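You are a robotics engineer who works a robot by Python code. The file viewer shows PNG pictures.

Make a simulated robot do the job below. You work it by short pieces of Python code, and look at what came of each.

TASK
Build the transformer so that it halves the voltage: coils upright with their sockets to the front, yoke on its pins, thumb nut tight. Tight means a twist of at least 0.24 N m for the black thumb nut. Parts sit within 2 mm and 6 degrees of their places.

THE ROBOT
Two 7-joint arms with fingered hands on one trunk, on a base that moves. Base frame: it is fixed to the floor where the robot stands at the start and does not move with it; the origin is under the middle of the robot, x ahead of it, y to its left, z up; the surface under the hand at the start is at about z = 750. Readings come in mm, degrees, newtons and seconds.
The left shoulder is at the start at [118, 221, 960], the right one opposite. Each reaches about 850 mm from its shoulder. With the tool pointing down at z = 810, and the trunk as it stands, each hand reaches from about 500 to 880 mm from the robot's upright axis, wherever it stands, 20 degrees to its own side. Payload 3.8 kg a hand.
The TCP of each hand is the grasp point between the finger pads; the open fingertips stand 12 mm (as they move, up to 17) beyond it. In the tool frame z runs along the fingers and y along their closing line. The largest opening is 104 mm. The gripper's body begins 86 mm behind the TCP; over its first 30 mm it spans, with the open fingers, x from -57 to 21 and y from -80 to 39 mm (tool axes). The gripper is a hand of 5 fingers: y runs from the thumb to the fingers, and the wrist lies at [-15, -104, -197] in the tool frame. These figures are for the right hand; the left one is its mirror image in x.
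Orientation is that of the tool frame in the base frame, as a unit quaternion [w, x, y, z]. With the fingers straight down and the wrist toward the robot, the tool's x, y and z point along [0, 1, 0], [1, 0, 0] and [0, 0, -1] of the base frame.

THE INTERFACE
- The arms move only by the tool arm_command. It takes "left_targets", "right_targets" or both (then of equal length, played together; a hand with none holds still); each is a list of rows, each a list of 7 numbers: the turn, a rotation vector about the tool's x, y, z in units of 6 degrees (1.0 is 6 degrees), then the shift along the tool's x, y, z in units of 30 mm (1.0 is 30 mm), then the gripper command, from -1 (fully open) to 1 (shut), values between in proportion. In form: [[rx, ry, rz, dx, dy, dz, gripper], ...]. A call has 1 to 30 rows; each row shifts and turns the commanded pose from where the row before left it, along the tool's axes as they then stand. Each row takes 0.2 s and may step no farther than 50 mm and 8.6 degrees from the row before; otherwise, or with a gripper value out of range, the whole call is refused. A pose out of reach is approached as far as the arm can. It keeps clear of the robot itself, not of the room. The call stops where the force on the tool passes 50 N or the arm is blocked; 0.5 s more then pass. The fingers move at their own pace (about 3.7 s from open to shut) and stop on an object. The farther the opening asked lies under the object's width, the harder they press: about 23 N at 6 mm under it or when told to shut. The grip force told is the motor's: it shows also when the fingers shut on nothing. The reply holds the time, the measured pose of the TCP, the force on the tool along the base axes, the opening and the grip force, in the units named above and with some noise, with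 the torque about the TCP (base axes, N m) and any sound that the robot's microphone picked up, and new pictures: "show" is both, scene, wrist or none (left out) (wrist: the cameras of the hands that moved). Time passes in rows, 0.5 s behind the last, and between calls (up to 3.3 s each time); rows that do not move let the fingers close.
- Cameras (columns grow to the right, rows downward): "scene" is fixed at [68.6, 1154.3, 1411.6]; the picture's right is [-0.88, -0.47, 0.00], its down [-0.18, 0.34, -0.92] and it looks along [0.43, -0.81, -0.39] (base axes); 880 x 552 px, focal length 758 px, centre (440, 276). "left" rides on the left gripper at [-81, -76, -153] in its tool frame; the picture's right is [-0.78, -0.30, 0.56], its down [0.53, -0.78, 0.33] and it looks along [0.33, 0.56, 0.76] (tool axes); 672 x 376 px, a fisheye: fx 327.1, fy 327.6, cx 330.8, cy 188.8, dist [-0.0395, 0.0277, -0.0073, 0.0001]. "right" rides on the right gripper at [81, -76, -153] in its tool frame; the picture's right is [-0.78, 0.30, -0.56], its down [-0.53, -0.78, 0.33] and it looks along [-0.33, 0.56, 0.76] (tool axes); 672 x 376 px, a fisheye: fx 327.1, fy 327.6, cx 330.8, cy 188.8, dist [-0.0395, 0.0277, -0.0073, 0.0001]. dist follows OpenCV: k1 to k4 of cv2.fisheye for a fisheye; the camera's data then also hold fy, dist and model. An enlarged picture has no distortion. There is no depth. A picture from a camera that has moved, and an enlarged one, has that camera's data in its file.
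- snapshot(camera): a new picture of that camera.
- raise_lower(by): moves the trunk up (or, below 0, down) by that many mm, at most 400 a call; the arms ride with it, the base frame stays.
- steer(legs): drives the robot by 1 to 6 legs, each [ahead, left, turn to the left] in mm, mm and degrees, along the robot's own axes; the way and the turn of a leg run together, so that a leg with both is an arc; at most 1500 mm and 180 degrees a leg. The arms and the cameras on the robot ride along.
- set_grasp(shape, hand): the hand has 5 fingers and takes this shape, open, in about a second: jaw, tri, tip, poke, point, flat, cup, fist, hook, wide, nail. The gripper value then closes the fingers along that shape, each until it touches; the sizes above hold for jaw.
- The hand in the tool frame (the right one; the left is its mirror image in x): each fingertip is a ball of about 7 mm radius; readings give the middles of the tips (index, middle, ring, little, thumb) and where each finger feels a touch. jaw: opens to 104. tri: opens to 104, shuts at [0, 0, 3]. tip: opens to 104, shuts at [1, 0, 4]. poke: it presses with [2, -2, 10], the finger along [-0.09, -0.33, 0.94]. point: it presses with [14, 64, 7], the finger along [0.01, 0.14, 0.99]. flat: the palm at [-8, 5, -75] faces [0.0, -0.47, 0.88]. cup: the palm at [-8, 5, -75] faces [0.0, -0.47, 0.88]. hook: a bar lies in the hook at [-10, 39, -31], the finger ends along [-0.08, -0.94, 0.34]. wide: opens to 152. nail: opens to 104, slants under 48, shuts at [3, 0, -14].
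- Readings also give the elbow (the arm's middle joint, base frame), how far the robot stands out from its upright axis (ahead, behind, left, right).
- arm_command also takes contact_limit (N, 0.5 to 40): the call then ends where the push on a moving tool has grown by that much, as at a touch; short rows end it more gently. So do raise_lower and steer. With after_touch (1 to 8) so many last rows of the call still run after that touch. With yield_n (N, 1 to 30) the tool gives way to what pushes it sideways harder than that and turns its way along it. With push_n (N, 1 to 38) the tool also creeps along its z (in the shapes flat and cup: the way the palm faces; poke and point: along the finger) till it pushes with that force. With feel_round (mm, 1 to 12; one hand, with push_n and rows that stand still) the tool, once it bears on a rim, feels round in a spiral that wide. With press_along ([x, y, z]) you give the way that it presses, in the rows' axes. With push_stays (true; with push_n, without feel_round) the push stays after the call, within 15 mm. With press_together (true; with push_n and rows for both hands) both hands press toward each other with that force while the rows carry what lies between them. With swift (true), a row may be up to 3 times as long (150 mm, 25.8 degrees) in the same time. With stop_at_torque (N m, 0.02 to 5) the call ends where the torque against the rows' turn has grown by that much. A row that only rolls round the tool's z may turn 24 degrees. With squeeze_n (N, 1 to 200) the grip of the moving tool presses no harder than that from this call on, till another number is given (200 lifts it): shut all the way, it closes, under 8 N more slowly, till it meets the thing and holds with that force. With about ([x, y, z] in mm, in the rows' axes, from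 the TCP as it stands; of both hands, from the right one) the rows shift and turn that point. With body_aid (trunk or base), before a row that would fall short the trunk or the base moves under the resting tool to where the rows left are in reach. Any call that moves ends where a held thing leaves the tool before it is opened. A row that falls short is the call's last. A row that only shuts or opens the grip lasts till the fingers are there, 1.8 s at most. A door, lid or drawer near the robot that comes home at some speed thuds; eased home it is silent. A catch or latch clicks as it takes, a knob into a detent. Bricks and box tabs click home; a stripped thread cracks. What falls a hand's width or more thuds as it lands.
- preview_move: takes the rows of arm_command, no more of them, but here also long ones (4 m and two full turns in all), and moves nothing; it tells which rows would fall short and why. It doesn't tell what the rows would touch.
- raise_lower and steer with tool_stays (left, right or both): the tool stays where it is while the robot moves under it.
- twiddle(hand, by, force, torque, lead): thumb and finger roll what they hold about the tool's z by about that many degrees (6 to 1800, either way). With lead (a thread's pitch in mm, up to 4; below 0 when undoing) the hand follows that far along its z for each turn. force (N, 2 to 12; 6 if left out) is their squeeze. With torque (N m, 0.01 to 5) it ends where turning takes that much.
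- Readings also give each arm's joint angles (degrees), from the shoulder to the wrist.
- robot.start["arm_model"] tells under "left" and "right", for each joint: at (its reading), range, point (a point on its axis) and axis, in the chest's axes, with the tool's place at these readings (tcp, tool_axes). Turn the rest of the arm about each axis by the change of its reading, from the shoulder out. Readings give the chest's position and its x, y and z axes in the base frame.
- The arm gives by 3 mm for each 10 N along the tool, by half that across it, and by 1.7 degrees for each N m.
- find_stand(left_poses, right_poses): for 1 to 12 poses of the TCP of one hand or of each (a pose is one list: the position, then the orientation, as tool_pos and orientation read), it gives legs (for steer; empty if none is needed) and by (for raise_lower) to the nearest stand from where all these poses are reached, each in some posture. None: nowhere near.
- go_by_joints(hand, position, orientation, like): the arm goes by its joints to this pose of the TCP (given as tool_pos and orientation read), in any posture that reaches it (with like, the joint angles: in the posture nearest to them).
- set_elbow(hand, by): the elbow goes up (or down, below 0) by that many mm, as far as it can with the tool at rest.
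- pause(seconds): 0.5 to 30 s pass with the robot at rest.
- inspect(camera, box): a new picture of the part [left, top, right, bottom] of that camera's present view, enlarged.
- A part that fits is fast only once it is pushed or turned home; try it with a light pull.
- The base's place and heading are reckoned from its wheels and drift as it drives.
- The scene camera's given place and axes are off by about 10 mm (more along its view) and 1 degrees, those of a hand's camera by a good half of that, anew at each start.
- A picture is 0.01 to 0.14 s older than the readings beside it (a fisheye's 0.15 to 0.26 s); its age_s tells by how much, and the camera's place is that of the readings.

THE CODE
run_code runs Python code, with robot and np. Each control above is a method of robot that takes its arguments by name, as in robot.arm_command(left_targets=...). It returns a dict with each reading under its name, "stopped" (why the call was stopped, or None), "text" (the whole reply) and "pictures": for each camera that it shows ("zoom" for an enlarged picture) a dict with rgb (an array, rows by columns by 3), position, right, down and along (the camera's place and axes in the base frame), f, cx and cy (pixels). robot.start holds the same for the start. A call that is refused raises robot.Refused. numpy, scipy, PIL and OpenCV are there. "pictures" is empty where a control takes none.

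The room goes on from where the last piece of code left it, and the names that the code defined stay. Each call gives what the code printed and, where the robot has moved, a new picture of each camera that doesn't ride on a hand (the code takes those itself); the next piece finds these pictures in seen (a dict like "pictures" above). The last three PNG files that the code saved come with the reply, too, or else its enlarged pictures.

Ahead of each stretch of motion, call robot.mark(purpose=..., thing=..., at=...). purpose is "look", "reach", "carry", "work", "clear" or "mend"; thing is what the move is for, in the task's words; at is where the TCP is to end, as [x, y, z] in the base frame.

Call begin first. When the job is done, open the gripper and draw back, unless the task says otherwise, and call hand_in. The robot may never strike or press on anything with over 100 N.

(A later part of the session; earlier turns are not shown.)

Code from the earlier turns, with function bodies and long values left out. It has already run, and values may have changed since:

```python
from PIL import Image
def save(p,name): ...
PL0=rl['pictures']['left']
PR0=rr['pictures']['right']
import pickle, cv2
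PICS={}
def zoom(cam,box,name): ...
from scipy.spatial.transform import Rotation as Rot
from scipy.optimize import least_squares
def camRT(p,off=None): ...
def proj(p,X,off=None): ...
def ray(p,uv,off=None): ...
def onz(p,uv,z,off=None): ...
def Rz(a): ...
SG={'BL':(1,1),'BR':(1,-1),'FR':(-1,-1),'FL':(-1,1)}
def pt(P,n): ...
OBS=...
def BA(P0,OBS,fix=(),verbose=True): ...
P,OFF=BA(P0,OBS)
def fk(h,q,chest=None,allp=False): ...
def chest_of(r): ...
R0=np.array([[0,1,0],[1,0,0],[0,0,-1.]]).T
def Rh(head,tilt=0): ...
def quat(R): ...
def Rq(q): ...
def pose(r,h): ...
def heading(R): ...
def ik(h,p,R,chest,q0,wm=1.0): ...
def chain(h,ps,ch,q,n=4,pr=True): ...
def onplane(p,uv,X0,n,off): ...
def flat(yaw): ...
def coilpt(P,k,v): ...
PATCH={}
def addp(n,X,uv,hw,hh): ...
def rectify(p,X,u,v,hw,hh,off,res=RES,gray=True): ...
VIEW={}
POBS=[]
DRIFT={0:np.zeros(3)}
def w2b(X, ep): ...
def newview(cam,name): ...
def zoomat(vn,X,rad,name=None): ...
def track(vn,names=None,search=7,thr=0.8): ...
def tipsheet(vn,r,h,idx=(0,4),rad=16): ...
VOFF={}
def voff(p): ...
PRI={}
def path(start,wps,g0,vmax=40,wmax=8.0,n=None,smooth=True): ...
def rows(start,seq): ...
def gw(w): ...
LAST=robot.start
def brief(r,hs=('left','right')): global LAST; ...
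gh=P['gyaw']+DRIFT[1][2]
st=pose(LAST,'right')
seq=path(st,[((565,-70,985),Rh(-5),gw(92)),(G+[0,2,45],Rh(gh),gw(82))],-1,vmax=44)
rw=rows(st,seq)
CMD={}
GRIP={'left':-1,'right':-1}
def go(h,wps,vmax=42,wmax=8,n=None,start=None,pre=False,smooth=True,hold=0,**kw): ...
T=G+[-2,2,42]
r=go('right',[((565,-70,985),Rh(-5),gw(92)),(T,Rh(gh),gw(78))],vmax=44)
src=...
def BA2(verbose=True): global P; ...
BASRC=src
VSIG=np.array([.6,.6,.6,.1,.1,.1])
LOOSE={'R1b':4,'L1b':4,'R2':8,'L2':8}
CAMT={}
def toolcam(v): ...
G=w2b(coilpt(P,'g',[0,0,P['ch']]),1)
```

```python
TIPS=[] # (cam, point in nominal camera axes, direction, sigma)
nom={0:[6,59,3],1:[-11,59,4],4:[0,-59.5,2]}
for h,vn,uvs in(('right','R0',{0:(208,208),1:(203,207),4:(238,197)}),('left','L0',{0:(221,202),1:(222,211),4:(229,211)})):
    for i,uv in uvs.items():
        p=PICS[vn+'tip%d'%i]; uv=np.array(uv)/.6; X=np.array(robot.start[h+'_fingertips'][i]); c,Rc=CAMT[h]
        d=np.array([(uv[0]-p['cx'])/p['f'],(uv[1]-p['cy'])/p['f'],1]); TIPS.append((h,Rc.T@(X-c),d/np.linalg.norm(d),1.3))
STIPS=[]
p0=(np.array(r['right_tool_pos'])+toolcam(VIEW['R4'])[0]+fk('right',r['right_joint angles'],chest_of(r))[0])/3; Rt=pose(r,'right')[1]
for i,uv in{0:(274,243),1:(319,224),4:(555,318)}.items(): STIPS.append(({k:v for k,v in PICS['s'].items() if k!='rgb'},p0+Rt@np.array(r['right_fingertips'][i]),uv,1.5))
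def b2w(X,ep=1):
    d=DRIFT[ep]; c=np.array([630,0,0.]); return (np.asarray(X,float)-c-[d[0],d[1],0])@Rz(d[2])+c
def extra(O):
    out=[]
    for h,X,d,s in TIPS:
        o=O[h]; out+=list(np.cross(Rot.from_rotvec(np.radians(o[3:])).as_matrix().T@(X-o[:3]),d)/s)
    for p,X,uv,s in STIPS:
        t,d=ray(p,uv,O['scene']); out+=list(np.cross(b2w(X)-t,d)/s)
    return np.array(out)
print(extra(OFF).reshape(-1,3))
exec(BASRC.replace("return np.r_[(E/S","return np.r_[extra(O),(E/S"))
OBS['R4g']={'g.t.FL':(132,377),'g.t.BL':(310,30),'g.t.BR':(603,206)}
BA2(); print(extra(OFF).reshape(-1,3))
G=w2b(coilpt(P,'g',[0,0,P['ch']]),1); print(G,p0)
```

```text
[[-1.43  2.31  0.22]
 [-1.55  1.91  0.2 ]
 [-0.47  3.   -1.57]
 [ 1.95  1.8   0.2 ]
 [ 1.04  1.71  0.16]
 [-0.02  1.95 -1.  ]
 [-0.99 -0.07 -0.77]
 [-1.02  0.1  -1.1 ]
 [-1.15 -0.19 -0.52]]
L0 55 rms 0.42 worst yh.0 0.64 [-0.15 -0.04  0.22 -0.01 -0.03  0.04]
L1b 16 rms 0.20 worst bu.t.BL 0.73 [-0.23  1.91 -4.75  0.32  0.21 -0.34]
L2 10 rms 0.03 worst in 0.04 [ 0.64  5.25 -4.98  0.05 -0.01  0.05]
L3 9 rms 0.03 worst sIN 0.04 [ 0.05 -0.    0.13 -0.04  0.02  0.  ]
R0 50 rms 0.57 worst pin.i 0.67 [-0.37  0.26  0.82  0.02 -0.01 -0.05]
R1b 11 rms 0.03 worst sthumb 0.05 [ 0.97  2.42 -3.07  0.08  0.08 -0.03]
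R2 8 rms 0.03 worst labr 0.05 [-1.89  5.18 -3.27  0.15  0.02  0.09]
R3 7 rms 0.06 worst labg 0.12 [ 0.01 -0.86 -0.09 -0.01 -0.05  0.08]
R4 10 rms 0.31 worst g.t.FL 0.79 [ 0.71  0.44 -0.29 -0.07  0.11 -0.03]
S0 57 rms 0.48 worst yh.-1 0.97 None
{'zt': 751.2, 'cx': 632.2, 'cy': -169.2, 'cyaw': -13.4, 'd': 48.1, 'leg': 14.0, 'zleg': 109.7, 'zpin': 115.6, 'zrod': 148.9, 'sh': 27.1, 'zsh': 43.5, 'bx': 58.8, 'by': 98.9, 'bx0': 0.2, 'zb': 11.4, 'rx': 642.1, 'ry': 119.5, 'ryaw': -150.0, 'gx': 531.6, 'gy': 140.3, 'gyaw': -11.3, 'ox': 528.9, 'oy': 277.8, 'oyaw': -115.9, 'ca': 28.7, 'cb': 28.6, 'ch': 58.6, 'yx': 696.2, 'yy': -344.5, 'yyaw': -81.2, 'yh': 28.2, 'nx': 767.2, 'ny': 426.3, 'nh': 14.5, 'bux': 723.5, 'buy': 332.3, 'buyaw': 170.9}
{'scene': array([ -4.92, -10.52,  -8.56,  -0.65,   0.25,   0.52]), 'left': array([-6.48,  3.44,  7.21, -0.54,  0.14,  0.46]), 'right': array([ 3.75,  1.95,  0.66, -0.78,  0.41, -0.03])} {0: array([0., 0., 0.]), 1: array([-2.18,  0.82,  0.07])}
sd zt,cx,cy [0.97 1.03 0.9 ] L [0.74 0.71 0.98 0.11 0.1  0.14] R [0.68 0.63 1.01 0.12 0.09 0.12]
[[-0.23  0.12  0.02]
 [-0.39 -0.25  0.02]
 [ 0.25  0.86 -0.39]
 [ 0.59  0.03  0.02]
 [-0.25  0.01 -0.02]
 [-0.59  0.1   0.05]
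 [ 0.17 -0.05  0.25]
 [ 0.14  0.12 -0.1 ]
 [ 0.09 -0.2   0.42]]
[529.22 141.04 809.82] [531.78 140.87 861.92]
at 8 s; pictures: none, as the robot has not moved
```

```python
def fl(v): return [round(float(x),1) for x in v]
CMD['right']=(p0,Rh(-10.9)); gh=P['gyaw']+DRIFT[1][2]
T=G+[0,0,-19]
robot.mark(purpose="reach",thing="coil (300 turns)",at=fl(T))
r=go('right',[(T+[0,0,35],Rh(gh),gw(78)),(T,Rh(gh),gw(74))],n=6)
r=robot.arm_command(right_targets=[[0,0,0,0,0,0,1]]*2,squeeze_n=15); GRIP['right']=1; print(r['text']); brief(r,())
newview('right','R5'); zoomat('R5',G-[0,0,20],52,'R5g'); zoomat('S0',[530,137,810],70,'s');
```

```text
t 9.9 stopped: None
right [527.1 140.7 789.2] head -11.4 z [-0.007, 0.002, -1.0] F [0.1, 0.6, 0.2] M [0.02, 0.0, 0.02] w 75.1 gf 0.0 q [77.1, -2.2, -98.1, 93.9, -146.8, 97.5, -70.5]
   right joints allow a turn about the tool's z of : [60.0, -90.0]
time: 12.6
left_tool_pos: [575.7, 149.9, 1209.5]
left_orientation: [-0.001, 0.707, 0.707, 0.001]
left_contact_force: [-0.4, -0.6, -0.9]
left_mean force: [0.19, 0.02, 0.02]
left_moment: [0.0, 0.01, -0.07]
left_gripper_width: 103.6
left_finger_force: 0.1
left_shape: jaw
left_fingertips: [[-5.3, 57.3, 3.0], [11.1, 59.0, 3.7], [28.5, 59.5, 0.0], [42.9, 57.2, -19.1], [0.2, -58.1, 2.0]]
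left_joint angles: [106.6, 42.2, -49.5, 110.3, 75.4, -115.2, 56.9]
left_elbow: [402.9, 400.7, 1186.5]
right_tool_pos: [527.4, 140.8, 788.8]
right_orientation: [-0.003, 0.774, 0.633, -0.002]
right_contact_force: [-0.1, -0.7, -0.6]
right_mean force: [0.5, -0.09, 0.11]
right_moment: [-0.01, -0.01, -0.02]
right_gripper_width: 49.1
right_finger_force: 15.3
right_shape: tri
right_fingertips: [[9.0, 31.0, 3.5], [-8.3, 30.6, 4.9], [-25.4, -6.4, -64.9], [-36.7, -6.0, -70.5], [-0.4, -35.0, 3.4]]
right_touch: [[9.3, 25.5, 3.5], [-8.1, 26.6, 4.3], -, -, [0.6, -30.1, 3.7]]
right_joint angles: [77.1, -2.2, -98.2, 93.8, -146.7, 97.5, -70.4]
right_elbow: [446.5, -181.5, 1026.7]
right joints allow a turn about the tool's z of: [60.0, -90.0]
trunk travel left (down, up): [-217.0, 239.0]
robot x, y, heading: [122.7, -0.4, 0.1]
stands out: [530.0, 348.0, 479.0, 295.0]
chest position: [136.8, -0.2, 1144.2]
chest axes: [[0.9885, 0.0017, -0.1509], [-0.0017, 1.0, -0.0001], [0.1509, 0.0004, 0.9885]]
t 12.6 stopped: None
   left_mean force : [0.19, 0.02, 0.02]
   right_mean force : [0.5, -0.09, 0.11]
   right_touch : [[9.3, 25.5, 3.5], [-8.1, 26.6, 4.3], None, None, [0.6, -30.1, 3.7]]
   right joints allow a turn about the tool's z of : [60.0, -90.0]
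at 13 s; pictures: scene, R5g.png, s.png
```

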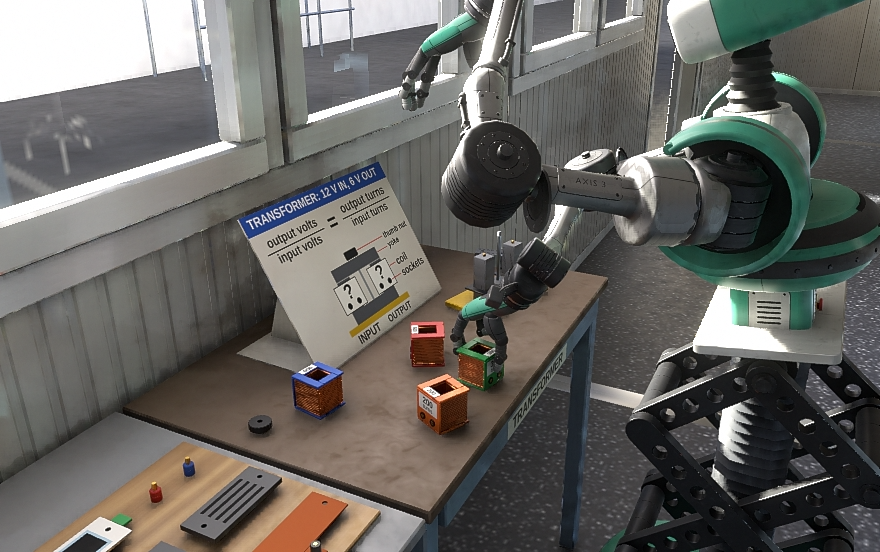

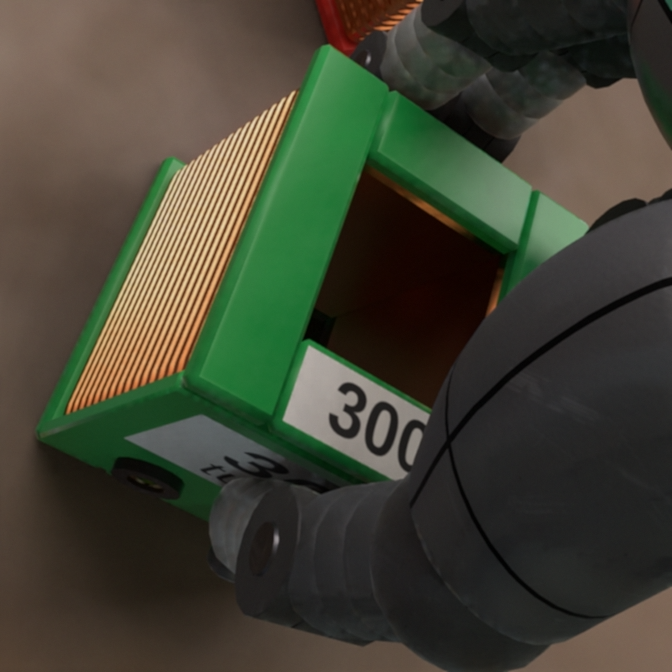

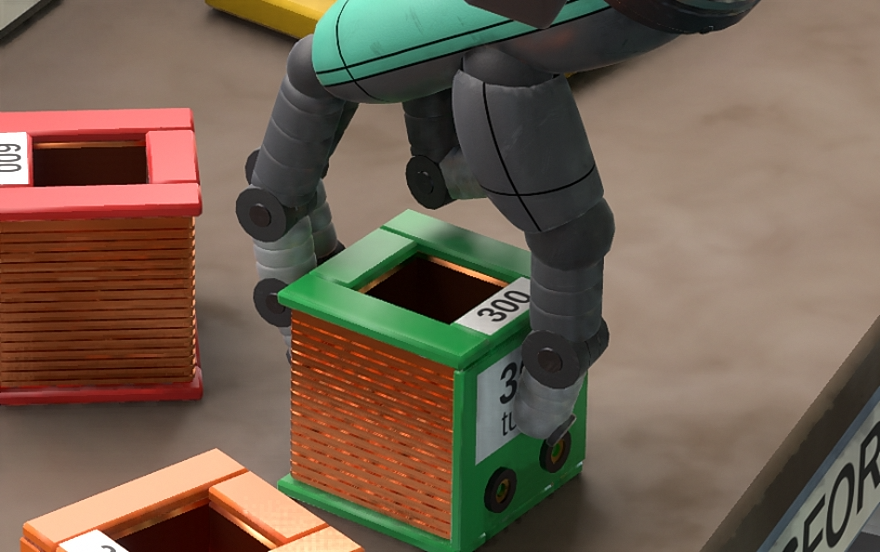

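```python
PATCH['labg']['gone']=True
def corept(v): return w2b(np.array([P['cx'],P['cy'],P['zt']])+Rz(P['cyaw'])@np.array(v,float),1)
chd=P['cyaw']+DRIFT[1][2]
# the commanded pose, as the readings show it
CMD['right']=((np.array(r['right_tool_pos'])+toolcam(VIEW['R5'])[0]+[527.1,140.7,789.2])/3,Rh(-11.4))
T=corept([0,-P['d'],P['zpin']+38+10]); print(T,CMD['right'][0])
wp=[((527,132,842),Rh(gh),1),((538,-40,928),Rh(-12),1),((595,-205,943),Rh(chd),1),(T,Rh(chd),1)]
go('right',wp,vmax=36,pre=True)
robot.mark(purpose="carry",thing="coil (300 turns)",at=fl(T))
r=go('right',wp,vmax=36,hold=1); print(r.get('right_touch'))
newview('right','R6'); newview('left','L6'); save(VIEW['R6'],'a.png')
zoomat('R6',T-[0,0,25],75,'R6g'); zoomat('S0',T-[0,0,35],55,'S6g');
```

```text
[ 619.12 -215.13  914.77] [527.34 141.03 789.2 ]
16 rows every row is in reach
right fingertips at the last pose, as now bent (base frame): [[653.0, -214.0, 908.0], [649.0, -231.0, 908.0], [609.0, -239.0, 978.0], [606.0, -250.0, 983.0], [586.0, -208.0, 910.0]]
t 14.5 stopped: stopped in row 9 (right hand): the held thing left the tool; the commanded pose is now the measured one
right [537.3 -30.7 924.9] head -11.9 z [-0.005, 0.006, -1.0] F [0.1, 0.5, -0.1] M [-0.01, -0.02, -0.01] w 21.8 gf 0.1 q [98.7, 32.7, -93.1, 128.5, -127.0, 98.1, -74.0]
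   right joints allow a turn about the tool's z of : [280.0, -70.0]
   stopped in row 9 (right hand) : the held thing left the tool; the commanded pose is now the measured one
time: 14.5
left_tool_pos: [576.0, 149.7, 1208.9]
left_orientation: [-0.001, 0.707, 0.707, 0.001]
left_contact_force: [-0.2, 0.0, -0.2]
left_moment: [-0.02, -0.03, 0.0]
left_gripper_width: 103.6
left_finger_force: 0.0
left_shape: jaw
left_fingertips: [[-5.3, 57.3, 3.0], [11.1, 59.0, 3.7], [28.5, 59.5, 0.0], [42.9, 57.2, -19.1], [0.2, -58.1, 2.0]]
left_joint angles: [106.5, 42.3, -49.5, 110.3, 75.4, -115.1, 56.9]
left_elbow: [402.9, 401.7, 1187.4]
right_tool_pos: [537.3, -30.7, 924.9]
right_orientation: [-0.004, 0.776, 0.63, 0.0]
right_contact_force: [0.1, 0.5, -0.1]
right_moment: [-0.01, -0.02,
None
at 15 s; pictures: scene, a.png, R6g.png, S6g.png
```

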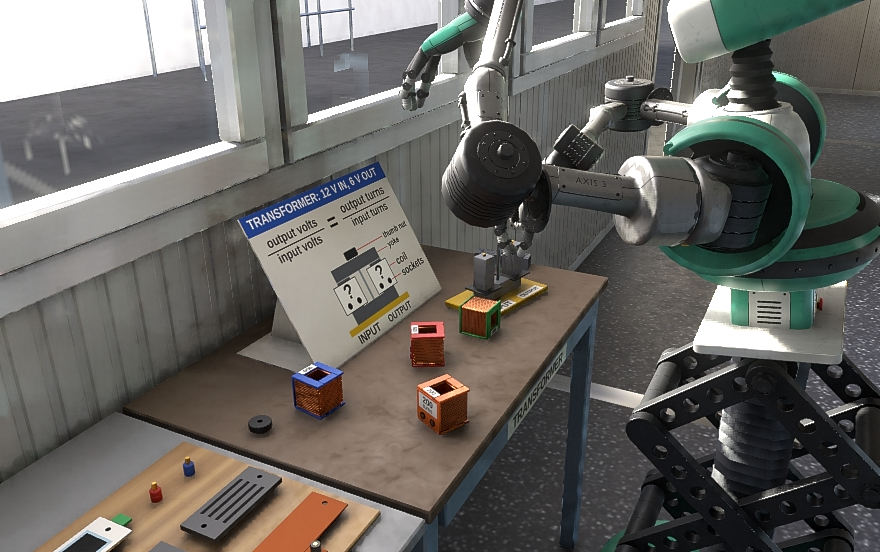

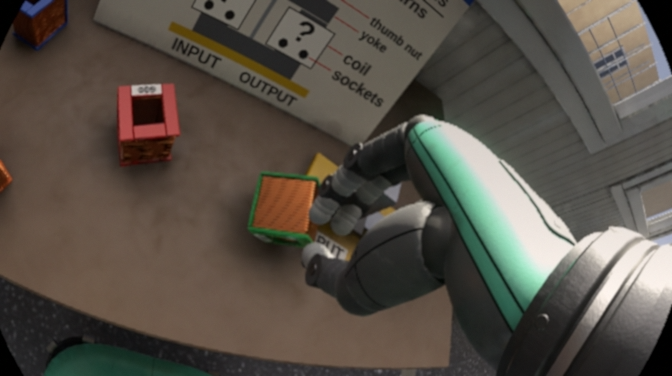

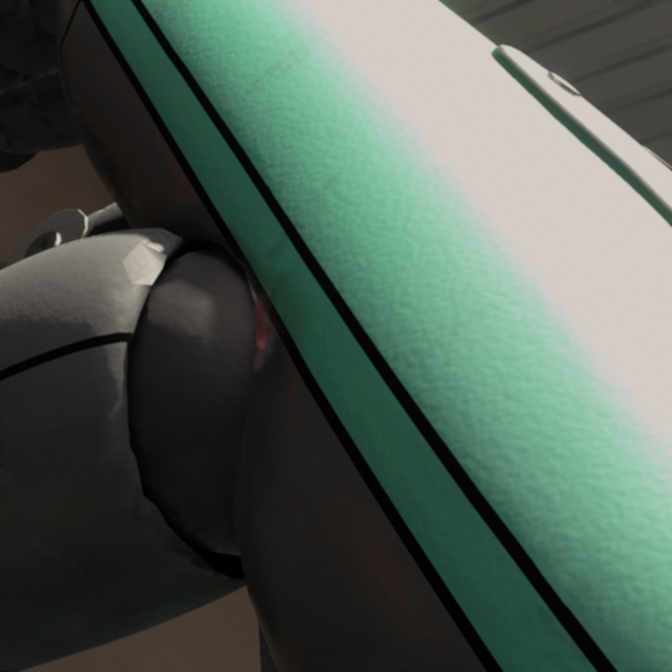

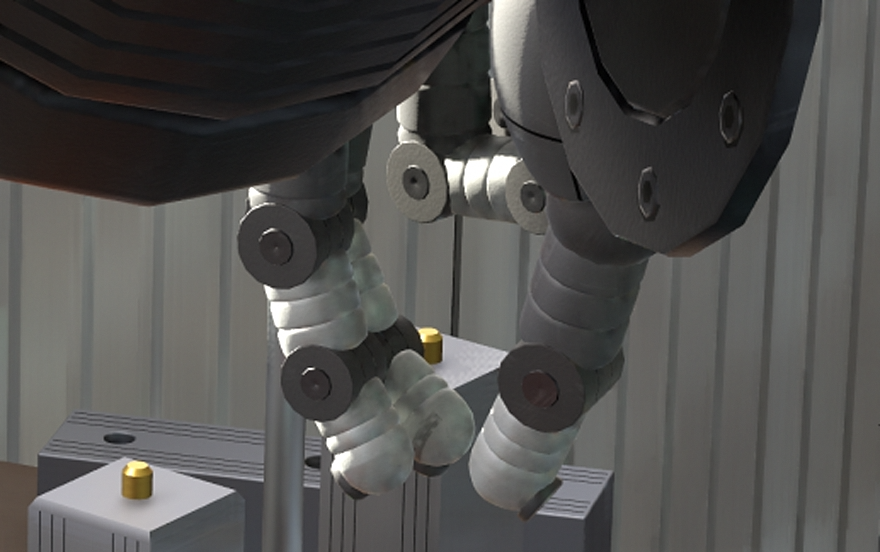

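```python
print(r['text'][600:])
zoomat('R6',[555,-5,780],60,'R6g'); zoomat('S0',[555,-5,780],60,'S6g'); zoomat('L6',[555,-5,780],60,'L6g');
track('L6',['labr','labo','labbu','sIN','in','out','yk-1','ssock'])
track('R6',['labr','sIN','sOUT','sq2','ssock'])
```

```text
-0.01]
right_gripper_width: 21.8
right_finger_force: 0.1
right_shape: tri
right_fingertips: [[7.7, 17.9, 4.3], [-9.3, 18.5, 3.6], [-25.0, -6.4, -56.2], [-36.6, -8.0, -62.0], [0.5, -19.5, 3.3]]
right_joint angles: [98.7, 32.7, -93.1, 128.5, -127.0, 98.1, -74.0]
right_elbow: [436.6, -356.4, 1132.8]
right joints allow a turn about the tool's z of: [280.0, -70.0]
trunk travel left (down, up): [-217.0, 239.0]
robot x, y, heading: [122.8, -0.4, 0.1]
stands out: [529.0, 348.0, 478.0, 409.0]
chest position: [137.0, -0.5, 1145.1]
chest axes: [[0.9887, 0.002, -0.1499], [-0.0018, 1.0, 0.001], [0.1499, -0.0007, 0.9887]]
stopped in row 9 (right hand): the held thing left the tool; the commanded pose is now the measured one
L6 {'in': 'x0.06', 'out': 'x0.25', 'labr': '1.2,0.6(1.00)', 'labo': '1.1,-0.3(0.98)', 'labbu': '0.6,1.1(0.97)', 'yk-1': '1.0,-3.0(1.00)', 'sIN': '-1.0,-1.6(0.98)', 'ssock': '-0.8,-1.9(0.99)'}
R6 {'labr': '-0.5,-0.2(0.99)', 'sIN': '0.1,0.3(0.98)', 'sOUT': '0.0,0.4(0.98)', 'sq2': '-0.0,0.3(0.99)', 'ssock': '-0.2,0.3(0.99)'}
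at 15 s; pictures: R6g.png, S6g.png, L6g.png
```

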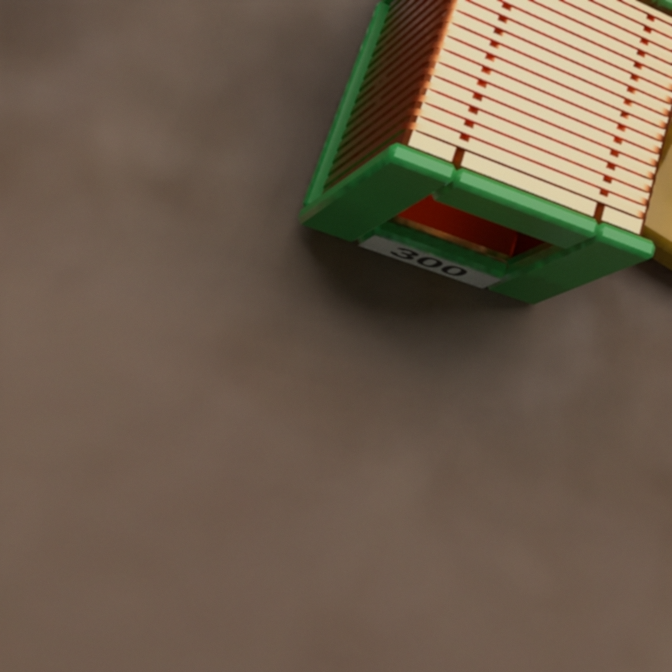

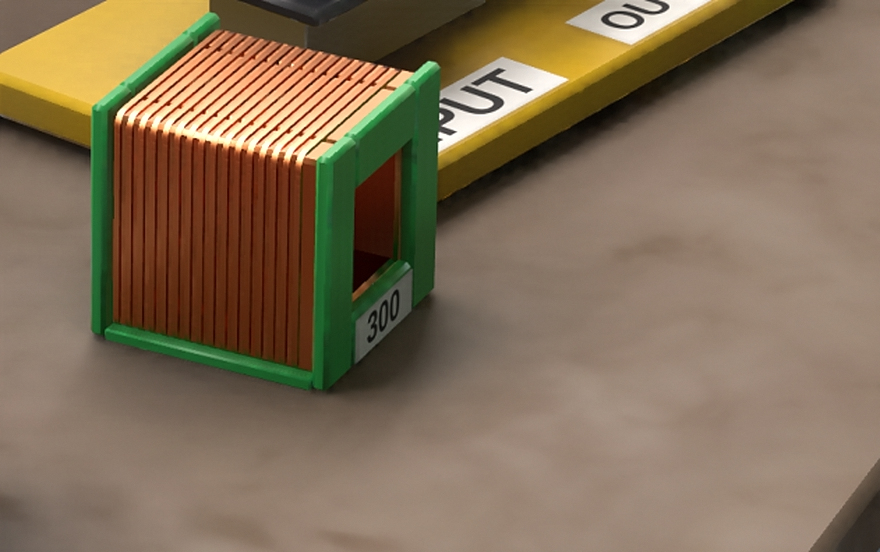

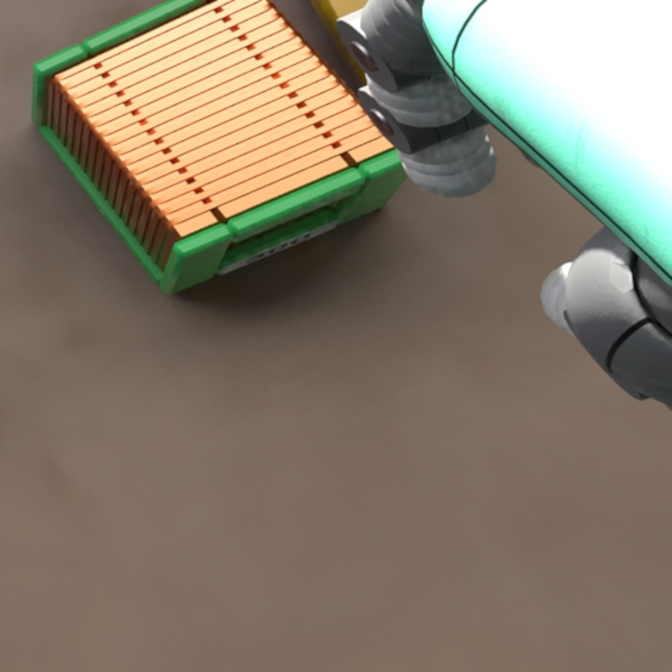

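```python
print(toolcam(VIEW['R6'])[0])
newview('right','R7'); print(toolcam(VIEW['R7'])[0])
print(robot.preview_move(right_targets=[[0,0,0,0,0,0,1]])['text'])
zoomat('R7',[612,-22,785],55,'R7g'); zoomat('S0',[625,-90,800],110,'S7g');
track('S0',['out']); POBS.pop()
```

```text
[537.74 -29.99 925.56]
[538.47 -28.43 924.67]
every row is in reach
right fingertips at the last pose, as now bent (base frame): [[550.0, -23.0, 919.0], [546.0, -40.0, 920.0], [526.0, -53.0, 980.0], [523.0, -64.0, 986.0], [526.0, -27.0, 921.0]]
S0 {'out': '-0.2,-0.1(0.99)'}
at 15 s; pictures: scene, R7g.png, S7g.png
```

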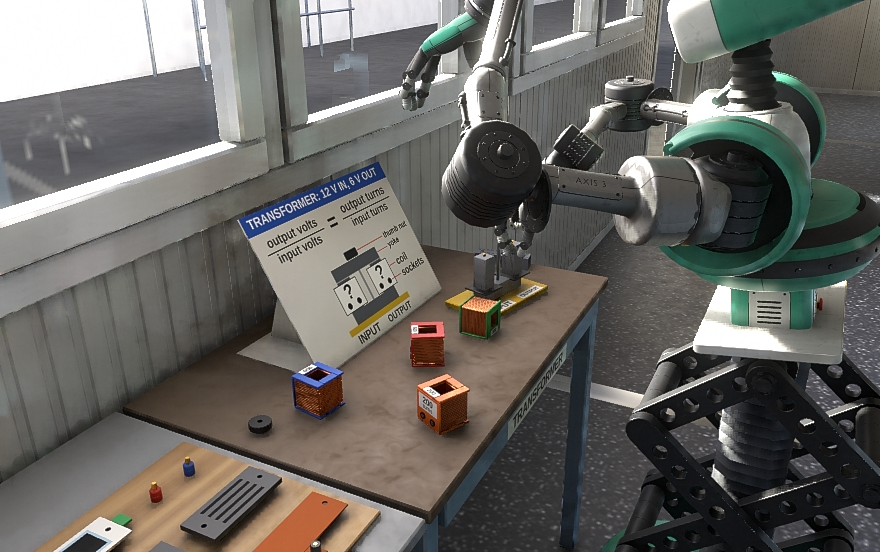

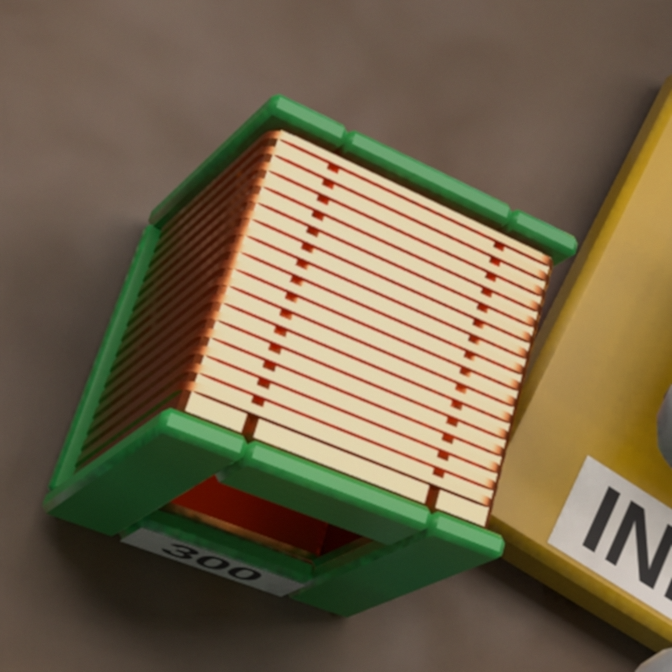

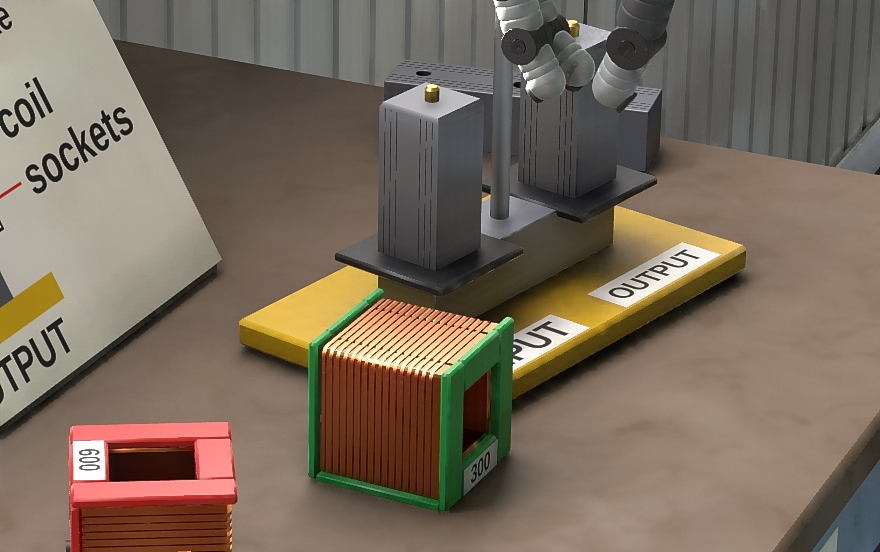

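```python
def fitview(vn):
    """camera pose of one view from the tracked landmarks"""
    ob=[o for o in POBS if o[0]['view']==vn]; cam=VIEW[vn]['cam']
    def res(x):
        out=list(x/VSIG/1.5)
        for p,n,uv in ob:
            t,d=ray(p,uv,OFF[cam]+x); out+=list(np.cross(w2b(PATCH[n]['X'],p['ep'])-t,d)/.12)
        return out
    s=least_squares(res,np.zeros(6),loss='soft_l1',f_scale=2); VOFF[vn]=s.x; print(vn,'view offset',s.x,len(ob))
def camB(p):
    """camera pose in the present base frame"""
    R,t=camRT(p,voff(p))
    if p['ep']==0: return Rz(DRIFT[1][2])@R,w2b(t,1)
    return R,t
def projB(p,X,RT=None):
    R,t=RT or camB(p); c=(np.atleast_2d(X)-t)@R; return np.c_[p['f']*c[:,0]/c[:,2]+p['cx'],p['f']*c[:,1]/c[:,2]+p['cy']]
def rayB(p,uv):
    R,t=camB(p); d=R@np.array([(uv[0]-p['cx'])/p['f'],(uv[1]-p['cy'])/p['f'],1]); return t,d/np.linalg.norm(d)
def fitpts(obs,p0,R0_):
    def res(x):
        R=Rot.from_rotvec(x[3:]).as_matrix()@R0_; out=[]
        for pn,X,uv in obs:
            t,d=rayB(PICS[pn],uv); out+=list(np.cross(x[:3]+R@X-t,d))
        return out
    s=least_squares(res,np.r_[p0,0,0,0]); print('rms',np.sqrt(np.mean(s.fun**2)*3).round(2))
    return s.x[:3],Rot.from_rotvec(s.x[3:]).as_matrix()@R0_
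def cc(n): s=n.split('.'); a,b=SG[s[1]]; return np.array([a*28.7,b*28.7,29.3 if s[0]=='t' else -29.3])
track('R7',['labr','sIN','sOUT','sq2','ssock','labbu']); fitview('R7'); fitview('L6')
ob=[('R7g',cc(k),v) for k,v in{'t.BL':(166,412),'t.BR':(503,545),'b.BL':(275,95),'b.BR':(577,240),'t.FL':(46,510),'t.FR':(343,617),'b.FL':(150,217)}.items()]
ob+=[('S6g',cc(k),v) for k,v in{'t.BL':(336,146),'t.BR':(440,64),'b.BL':(93,102),'b.BR':(210,14),'t.FL':(329,391),'b.FL':(92,333),'t.FR':(434,291)}.items()]
Gp,GR=fitpts(ob,[610,-20,780],Rz(-15)@Rot.from_euler('y',-90,degrees=True).as_matrix()); print(Gp,GR)
DIM=dict(a=29,h=29.5,ft=3,hole=15,w=27,fp=29.3,r=1.0,leg=14,legy=14,d=48,zleg=110,zsh=43.5,sh=27,bx=59,by=99,zb=12,yl=62,yw=14,yh=14)
def coil_boxes(D):
    a,h,ft,ho,w,r=D['a'],D['h'],D['ft'],D['hole'],D['w'],D['r']; B=[]
    for z0,z1 in((h-ft,h),(-h,-h+ft)):
        B+=[((-a,ho,z0),(a,a,z1),r,1),((-a,-a,z0),(a,-ho,z1),r,1),((ho,-ho,z0),(a,ho,z1),r,1),((-a,-ho,z0),(-ho,ho,z1),r,1)]
    z0,z1=-h+ft,h-ft
    B+=[((-w,ho,z0),(w,w,z1),0,0),((-w,-w,z0),(w,-ho,z1),0,0),((ho,-ho,z0),(w,ho,z1),0,0),((-w,-ho,z0),(-ho,ho,z1),0,0),((-D['fp'],-a,z0),(-w,a,z1),.8,1)]
    return B
def hits(o,X,boxes,shrink=.45):
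    """is the way from the points X to the eye o blocked by a box"""
    d=o-X; d/=np.linalg.norm(d,axis=1)[:,None]; out=np.zeros(len(X),bool)
    for lo,hi,r_,_ in boxes:
        s=max(shrink,r_*.35); t1=(np.array(lo)+s-X)/d; t2=(np.array(hi)-s-X)/d
        a=np.minimum(t1,t2).max(1); b=np.maximum(t1,t2).min(1); out|=(a<b)&(b>0)
    return out
def silh(boxes,o,step=1.5):
    Xs=[];Ts=[];Ns=[];ID=[]
    for bi,(lo,hi,r_,use) in enumerate(boxes):
        if not use: continue
        for ax in range(3):
            if hi[ax]-lo[ax]<8: continue
            b,c=(ax+1)%3,(ax+2)%3
            for sb in(-1,1):
                for sc in(-1,1):
                    q=np.zeros(3); q[b]=hi[b]-r_ if sb>0 else lo[b]+r_; q[c]=hi[c]-r_ if sc>0 else lo[c]+r_
                    v=o-q; n=np.zeros(3); n[b],n[c]=-v[c],v[b]; n/=np.linalg.norm(n)
                    if n[b]*sb<0: n=-n
                    if n[c]*sc<0: continue
                    for s in np.arange(lo[ax]+2.5,hi[ax]-2.4,step):
                        x=q+r_*n; x[ax]=s; Xs.append(x); Ts.append(np.eye(3)[ax]); Ns.append(n); ID.append((bi,ax,sb,sc,s))
    return np.array(Xs),np.array(Ts),np.array(Ns),ID
def silh_pts(boxes,Ns,ID):
    I=np.array(ID); bi=I[:,0].astype(int); ax=I[:,1].astype(int); k=np.arange(len(I))
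    lo=np.array([b[0] for b in boxes],float)[bi]; hi=np.array([b[1] for b in boxes],float)[bi]; r_=np.array([b[2] for b in boxes],float)[bi]
    X=np.zeros((len(I),3))
    for j,s in(((ax+1)%3,I[:,2]),((ax+2)%3,I[:,3])): X[k,j]=np.where(s>0,hi[k,j]-r_,lo[k,j]+r_)
    X+=r_[:,None]*Ns; X[k,ax]=I[:,4]; return X
from scipy.ndimage import map_coordinates, gaussian_filter
def feat(p,kind):
    im=gaussian_filter(p['rgb'].astype(float),(.8,.8,0)); R_,G_,B_=im[...,0],im[...,1],im[...,2]
    if kind=='g': return np.clip((G_-np.maximum(R_,B_))/(G_+12),-.1,.3)
    if kind=='r': return np.clip(np.minimum((R_-G_)/(R_+12)-.3,(B_-G_+1)/(R_+12)*4+.45),-.05,.2)
    return None
def edgefit(pns,model,p0,R0_,kind=None,free=(),masks={},widths=(2.5,1.2,.7),upright=False,other=None,out='ov.png',prior=None):
    p0=np.array(p0,float); R=R0_.copy(); D=dict(DIM)
    for wmm in widths:
        data=[]
        for pn in pns:
            p=PICS[pn]; RT=camB(p); o=R.T@(RT[1]-p0); bx=model(D); X,T_,N,ID=silh(bx,o); W=X@R.T+p0
            ok=~hits(o,X,bx)
            for ob_,op,oR in(other or []): ok&=~hits(oR.T@(RT[1]-op),(W-op)@oR,ob_,-.7)
            uv=projB(p,W,RT); tv=projB(p,W+T_@R.T,RT)-uv; nv=np.c_[-tv[:,1],tv[:,0]]; nv/=np.linalg.norm(nv,axis=1)[:,None]
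            sc=np.sum((projB(p,W+N@R.T,RT)-uv)*nv,1); nv*=np.sign(sc)[:,None]; sc=abs(sc)
            H,Wd=p['rgb'].shape[:2]; ok&=(uv[:,0]>8)&(uv[:,0]<Wd-8)&(uv[:,1]>8)&(uv[:,1]<H-8)
            for poly in masks.get(pn,[]): ok&=np.array([cv2.pointPolygonTest(np.float32(poly),(float(a),float(b)),False)<0 for a,b in uv])
            s=np.linspace(-wmm,wmm,41); S=uv[:,None,:]+nv[:,None,:]*(s[None,:,None]*sc[:,None,None])-.5
            im=gaussian_filter(p['rgb'].astype(float),(1,1,0))
            pr=np.stack([map_coordinates(im[...,c],[S[...,1],S[...,0]],order=1,mode='nearest') for c in range(3)],-1)
            g=np.linalg.norm(np.gradient(pr,axis=1),axis=2)/((s[1]-s[0])*sc[:,None]); g=gaussian_filter(g,(0,1))
            if kind:
                F=feat(p,kind); f=lambda k:map_coordinates(F,[S[...,1]+k*nv[:,None,1],S[...,0]+k*nv[:,None,0]],order=1,mode='nearest')
                g=g*((f(-3)>.08)&(f(3.5)<.06))
            j=g.argmax(1); k=np.arange(len(j)); ok&=(g[k,j]>2)&(j>0)&(j<40)
            tgt=S[k,j]+.5; data.append((p,RT,N[ok],[i for i,b in zip(ID,ok) if b],tgt[ok],nv[ok],sc[ok]))
        def un(x):
            D2=dict(D); D2.update({k:D[k]+v for k,v in zip(free,x[6:])}); return p0+x[:3],Rot.from_rotvec(np.radians(x[3:6])).as_matrix()@R,D2
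        def res(x):
            a,B,D2=un(x); bx=model(D2); o=[]
            for p,RT,N,ID,tgt,nv,sc in data:
                if len(ID): o+=list(np.sum((projB(p,silh_pts(bx,N,ID)@B.T+a,RT)-tgt)*nv,1)/sc)
            o+=list(x*.01)
            if upright: o+=list(np.repeat(B[:2,2]*20,60))
            if prior: o+=list(prior(a,B))
            return np.array(o)
        s_=least_squares(res,np.zeros(6+len(free)),loss='cauchy',f_scale=wmm/4); p0,R,D=un(s_.x)
    ims=[]
    for p,RT,N,ID,tgt,nv,sc in data:
        im=p['rgb'].copy()
        if len(ID):
            uv=projB(p,silh_pts(model(D),N,ID)@R.T+p0,RT); e_=np.sum((uv-tgt)*nv,1)/sc; print(len(ID),'pts, median err %.2f'%np.median(abs(e_)),end='; ')
            for a,b in zip(uv,e_): cv2.circle(im,(int(a[0]),int(a[1])),1,(0,255,255) if abs(b)<.3 else (255,0,255),-1)
        ims.append(cv2.copyMakeBorder(im,0,672-im.shape[0],0,0,0))
    if out: Image.fromarray(np.hstack(ims)).save(out)
    print('\npos',p0,'yaw %.2f'%np.degrees(np.arctan2(-R[0,1],R[1,1])),'up',R[:,2].round(3).tolist(),{k:round(D[k],2) for k in free})
    return p0,R,D
Gp,GR,D_=edgefit(['R7g','S6g'],coil_boxes,Gp,GR,'g',free=('a','h','ft','hole','fp','r'))
_=edgefit(['R4g','S0coils'],coil_boxes,G-[0,0,29.3],Rz(gh),'g',free=('a','h','ft','hole','fp','r'),out='ov2.png')
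```

```text
R7 {'labr': '-0.5,-0.2(0.99)', 'sIN': '0.1,0.3(0.98)', 'sOUT': '0.0,0.4(0.98)', 'sq2': '-0.1,0.3(0.99)', 'ssock': '-0.2,0.3(0.99)'}
R7 view offset [-0.41  0.21 -0.57 -0.04  0.04  0.03] 5
L6 view offset [-1.42 -0.17 -0.14  0.09  0.13 -0.12] 6
rms 1.36
[602.33 -18.35 781.85] [[ 0.02  0.03 -1.  ]
 [-0.06  1.    0.02]
 [ 1.    0.05  0.03]]
122 pts, median err 0.19; 272 pts, median err 0.06; 
pos [601.14 -17.21 782.13] yaw -1.50 up [-1.0, 0.026, -0.001] {'a': np.float64(29.35), 'h': np.float64(30.33), 'ft': np.float64(4.94), 'hole': np.float64(15.12), 'fp': np.float64(29.23), 'r': np.float64(3.02)}
297 pts, median err 0.07; 289 pts, median err 0.04; 
pos [529.43 140.85 780.19] yaw -11.23 up [0.002, -0.001, 1.0] {'a': np.float64(29.24), 'h': np.float64(30.13), 'ft': np.float64(4.19), 'hole': np.float64(15.43), 'fp': np.float64(29.5), 'r': np.float64(1.94)}
at 15 s; pictures: ov.png, ov2.png
```

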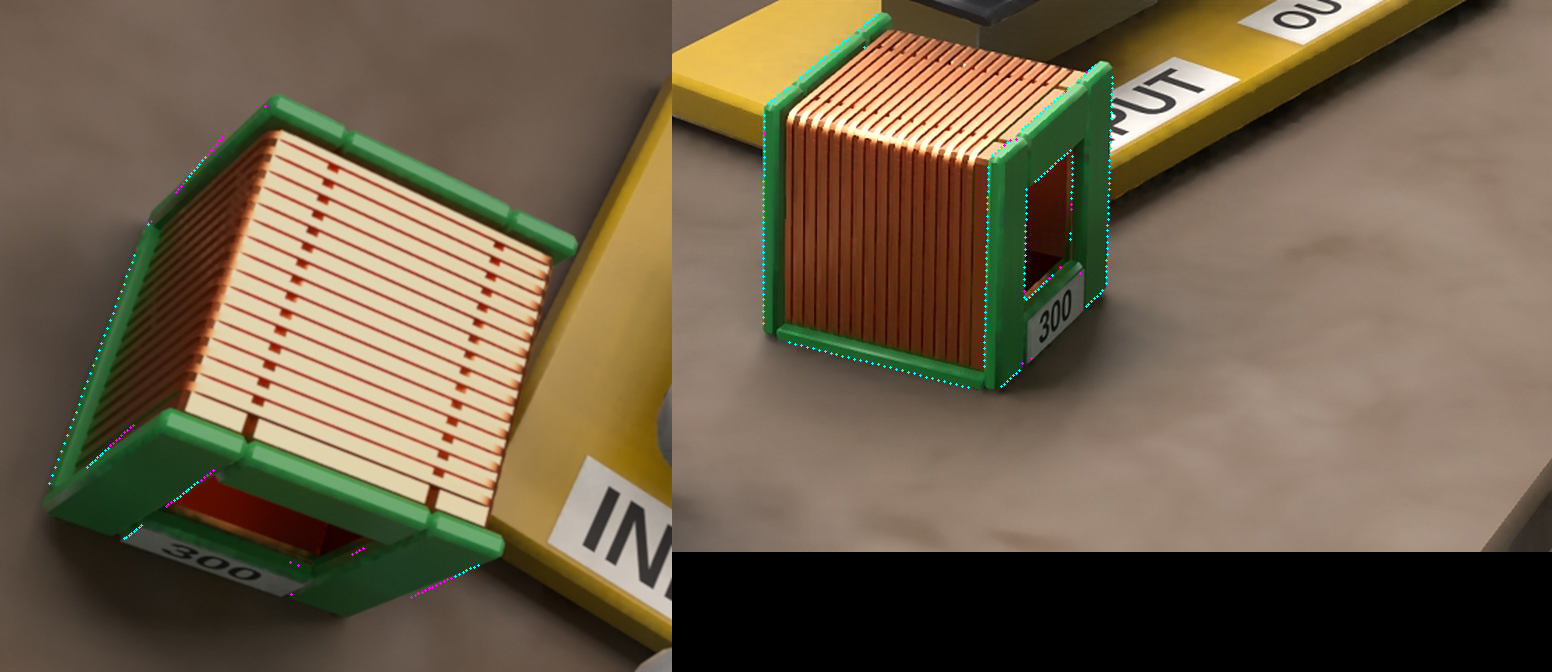

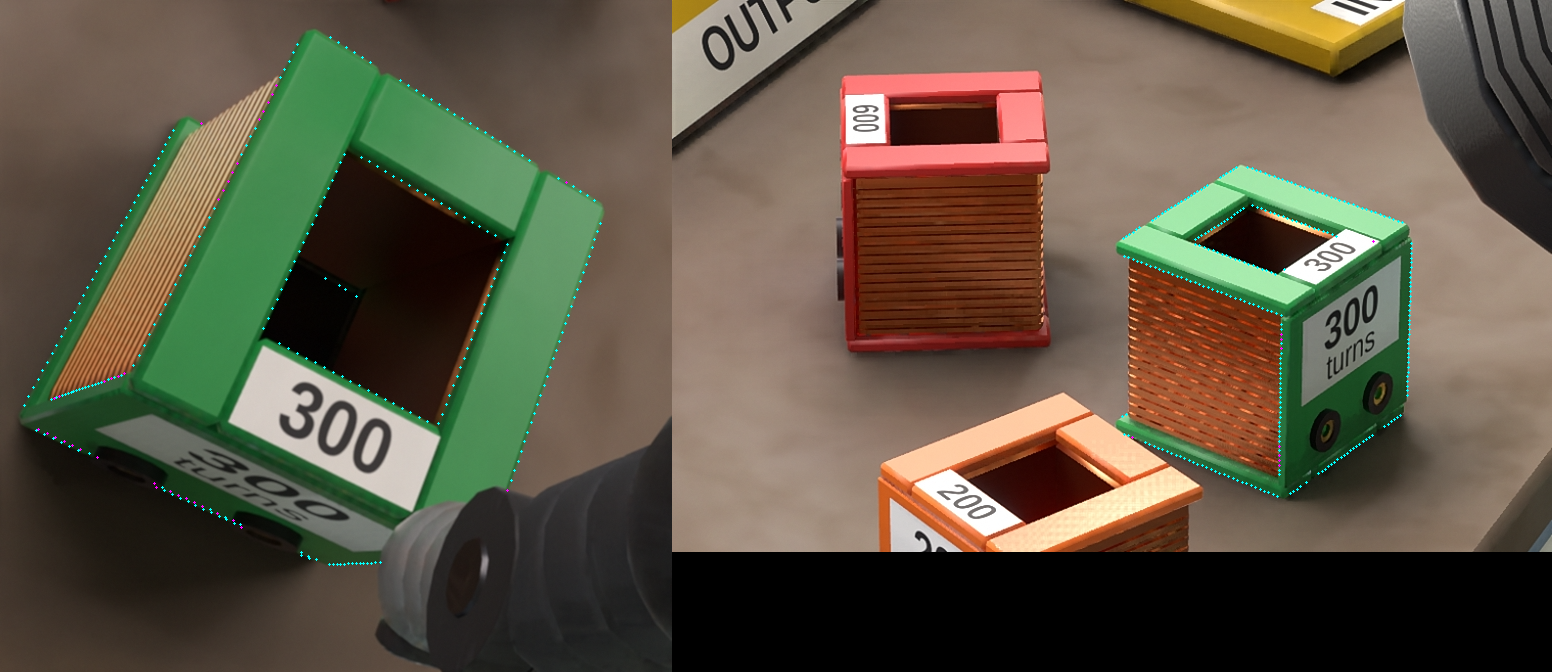

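```python
DIM.update(a=29.15,h=30,ft=4,hole=15.35,fp=29.3,r=1.6)
Gp,GR,D_=edgefit(['R7g','S7g'],coil_boxes,[602,-21,780],Rz(-3)@Rot.from_euler('y',-90,degrees=True).as_matrix(),'g',widths=(4,2.5,1.2,.7)); print(GR)
a,B,_=edgefit(['R5g','s'],coil_boxes,G-[0,0,29.3],Rz(gh),'g',out='ov2.png')
a,B,_=edgefit(['s'],coil_boxes,G-[0,0,29.3],Rz(gh),'g',out=None,prior=lambda a,B:[(a[1]-140.85)*5])
print(r['right_fingertips'])
print([k for k in r if k not in robot.start], r.get('sound'))
```

```text
118 pts, median err 0.15; 279 pts, median err 0.12; 
pos [601.3  -17.26 781.85] yaw -1.52 up [-1.0, 0.027, 0.002] {}
[[ 0.    0.03 -1.  ]
 [-0.01  1.    0.03]
 [ 1.    0.01  0.  ]]
164 pts, median err 0.17; 246 pts, median err 0.11; 
pos [528.53 139.54 779.18] yaw -11.00 up [0.016, -0.008, 1.0] {}
243 pts, median err 0.05; 
pos [527.87 140.85 780.04] yaw -10.94 up [0.007, -0.001, 1.0] {}
[[7.7, 17.9, 4.3], [-9.3, 18.5, 3.6], [-25.0, -6.4, -56.2], [-36.6, -8.0, -62.0], [0.5, -19.5, 3.3]]
["right joints allow a turn about the tool's z of", 'stopped in row 9 (right hand)'] None
at 15 s; pictures: ov.png, ov2.png
```

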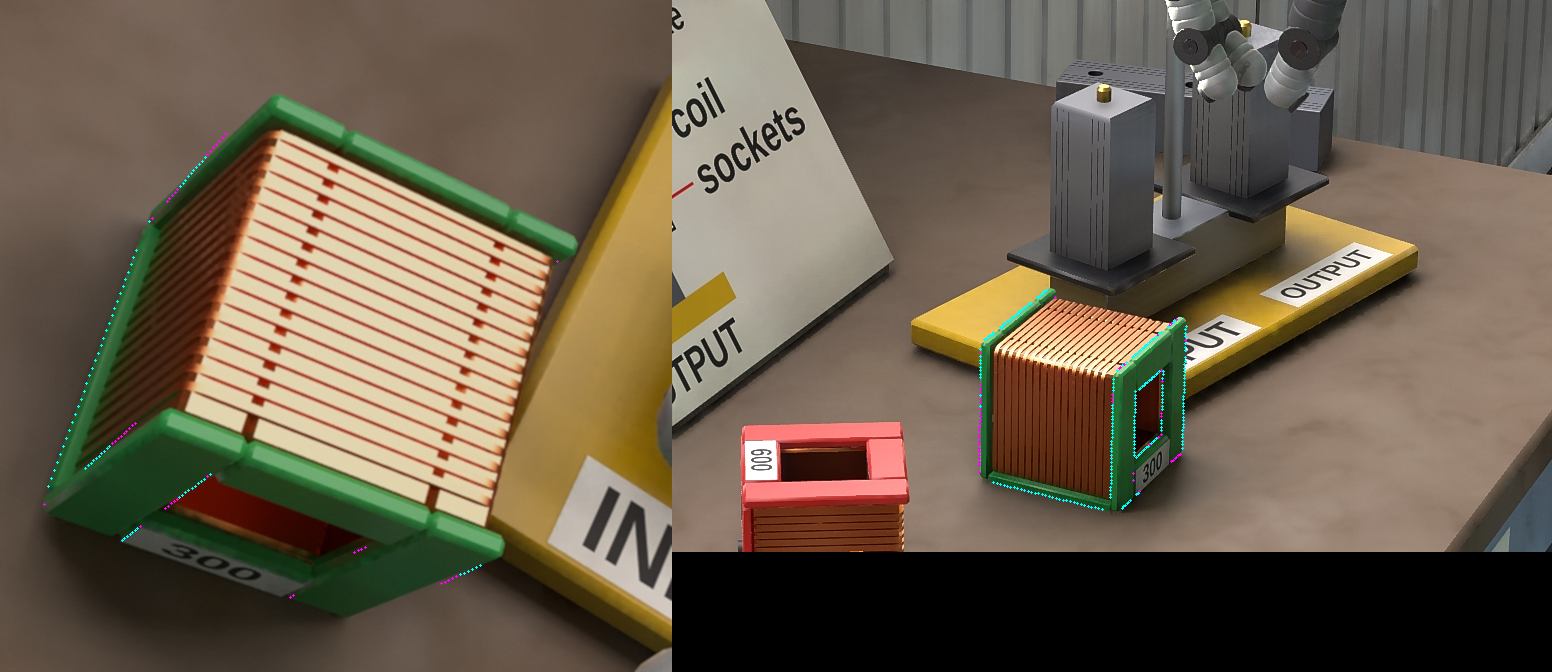

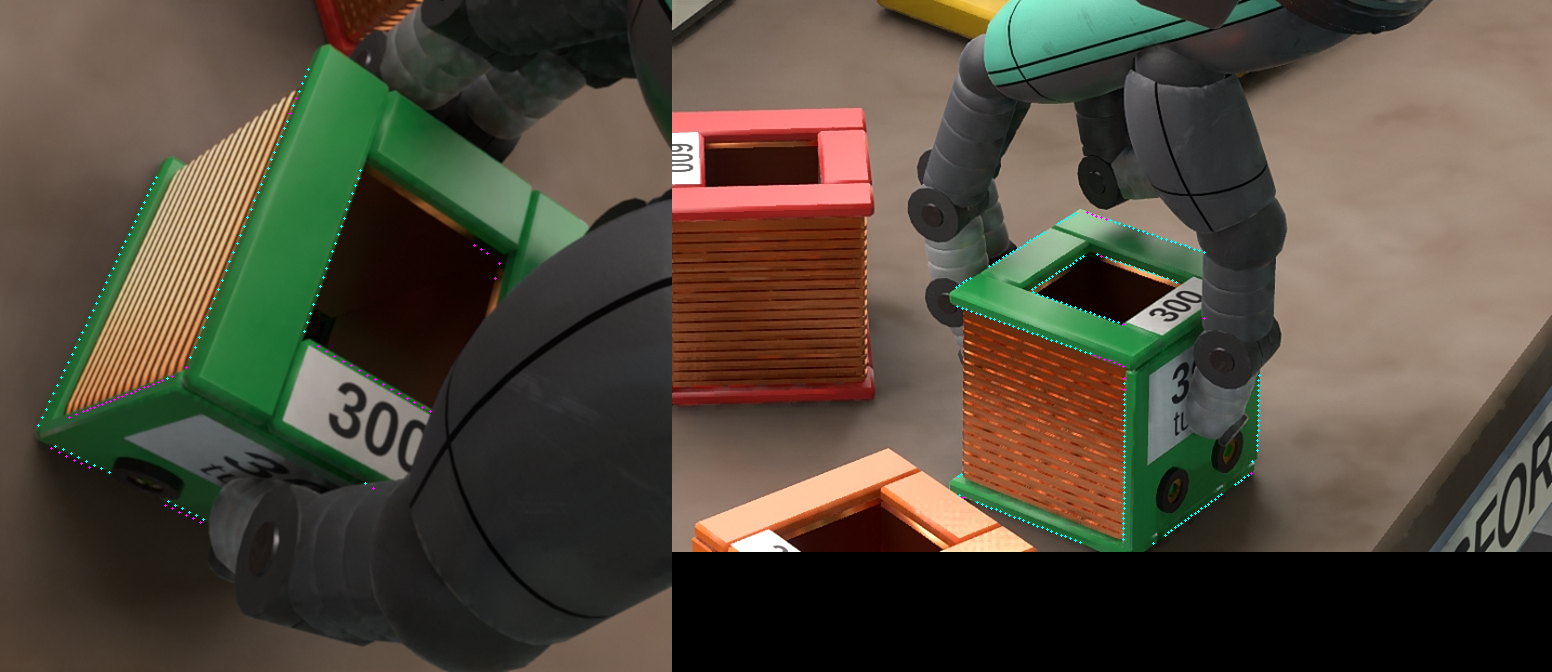

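```python
a,B=fitpts(ob[:7],[610,-20,780],GR); print(a,B)
a,B,_=edgefit(['R7g'],coil_boxes,a,B,'g'); print(B)
a2,B2,_=edgefit(['L6g'],coil_boxes,a,B,'g',out='ov2.png',widths=(4,2.5,1.2,.7)); print(B2)
a3,B3,_=edgefit(['S6g'],coil_boxes,Gp,GR,'g',out='ov3.png'); print(B3)
```

```text
rms 0.49
[604.57 -18.86 778.94] [[ 0.04  0.03 -1.  ]
 [-0.06  1.    0.03]
 [ 1.    0.06  0.04]]
265 pts, median err 0.07; 
pos [603.27 -18.34 781.91] yaw -1.44 up [-1.0, 0.025, 0.01] {}
[[ 0.01  0.03 -1.  ]
 [-0.06  1.    0.02]
 [ 1.    0.06  0.01]]
192 pts, median err 0.06; 
pos [603.53 -17.86 782.43] yaw -1.45 up [-1.0, 0.025, 0.014] {}
[[ 0.01  0.03 -1.  ]
 [-0.05  1.    0.02]
 [ 1.    0.05  0.01]]
276 pts, median err 0.08; 
pos [602.81 -20.92 780.04] yaw -1.69 up [-1.0, 0.03, 0.0] {}
[[ 0.    0.03 -1.  ]
 [ 0.    1.    0.03]
 [ 1.   -0.    0.  ]]
at 15 s; pictures: ov.png, ov2.png, ov3.png
```

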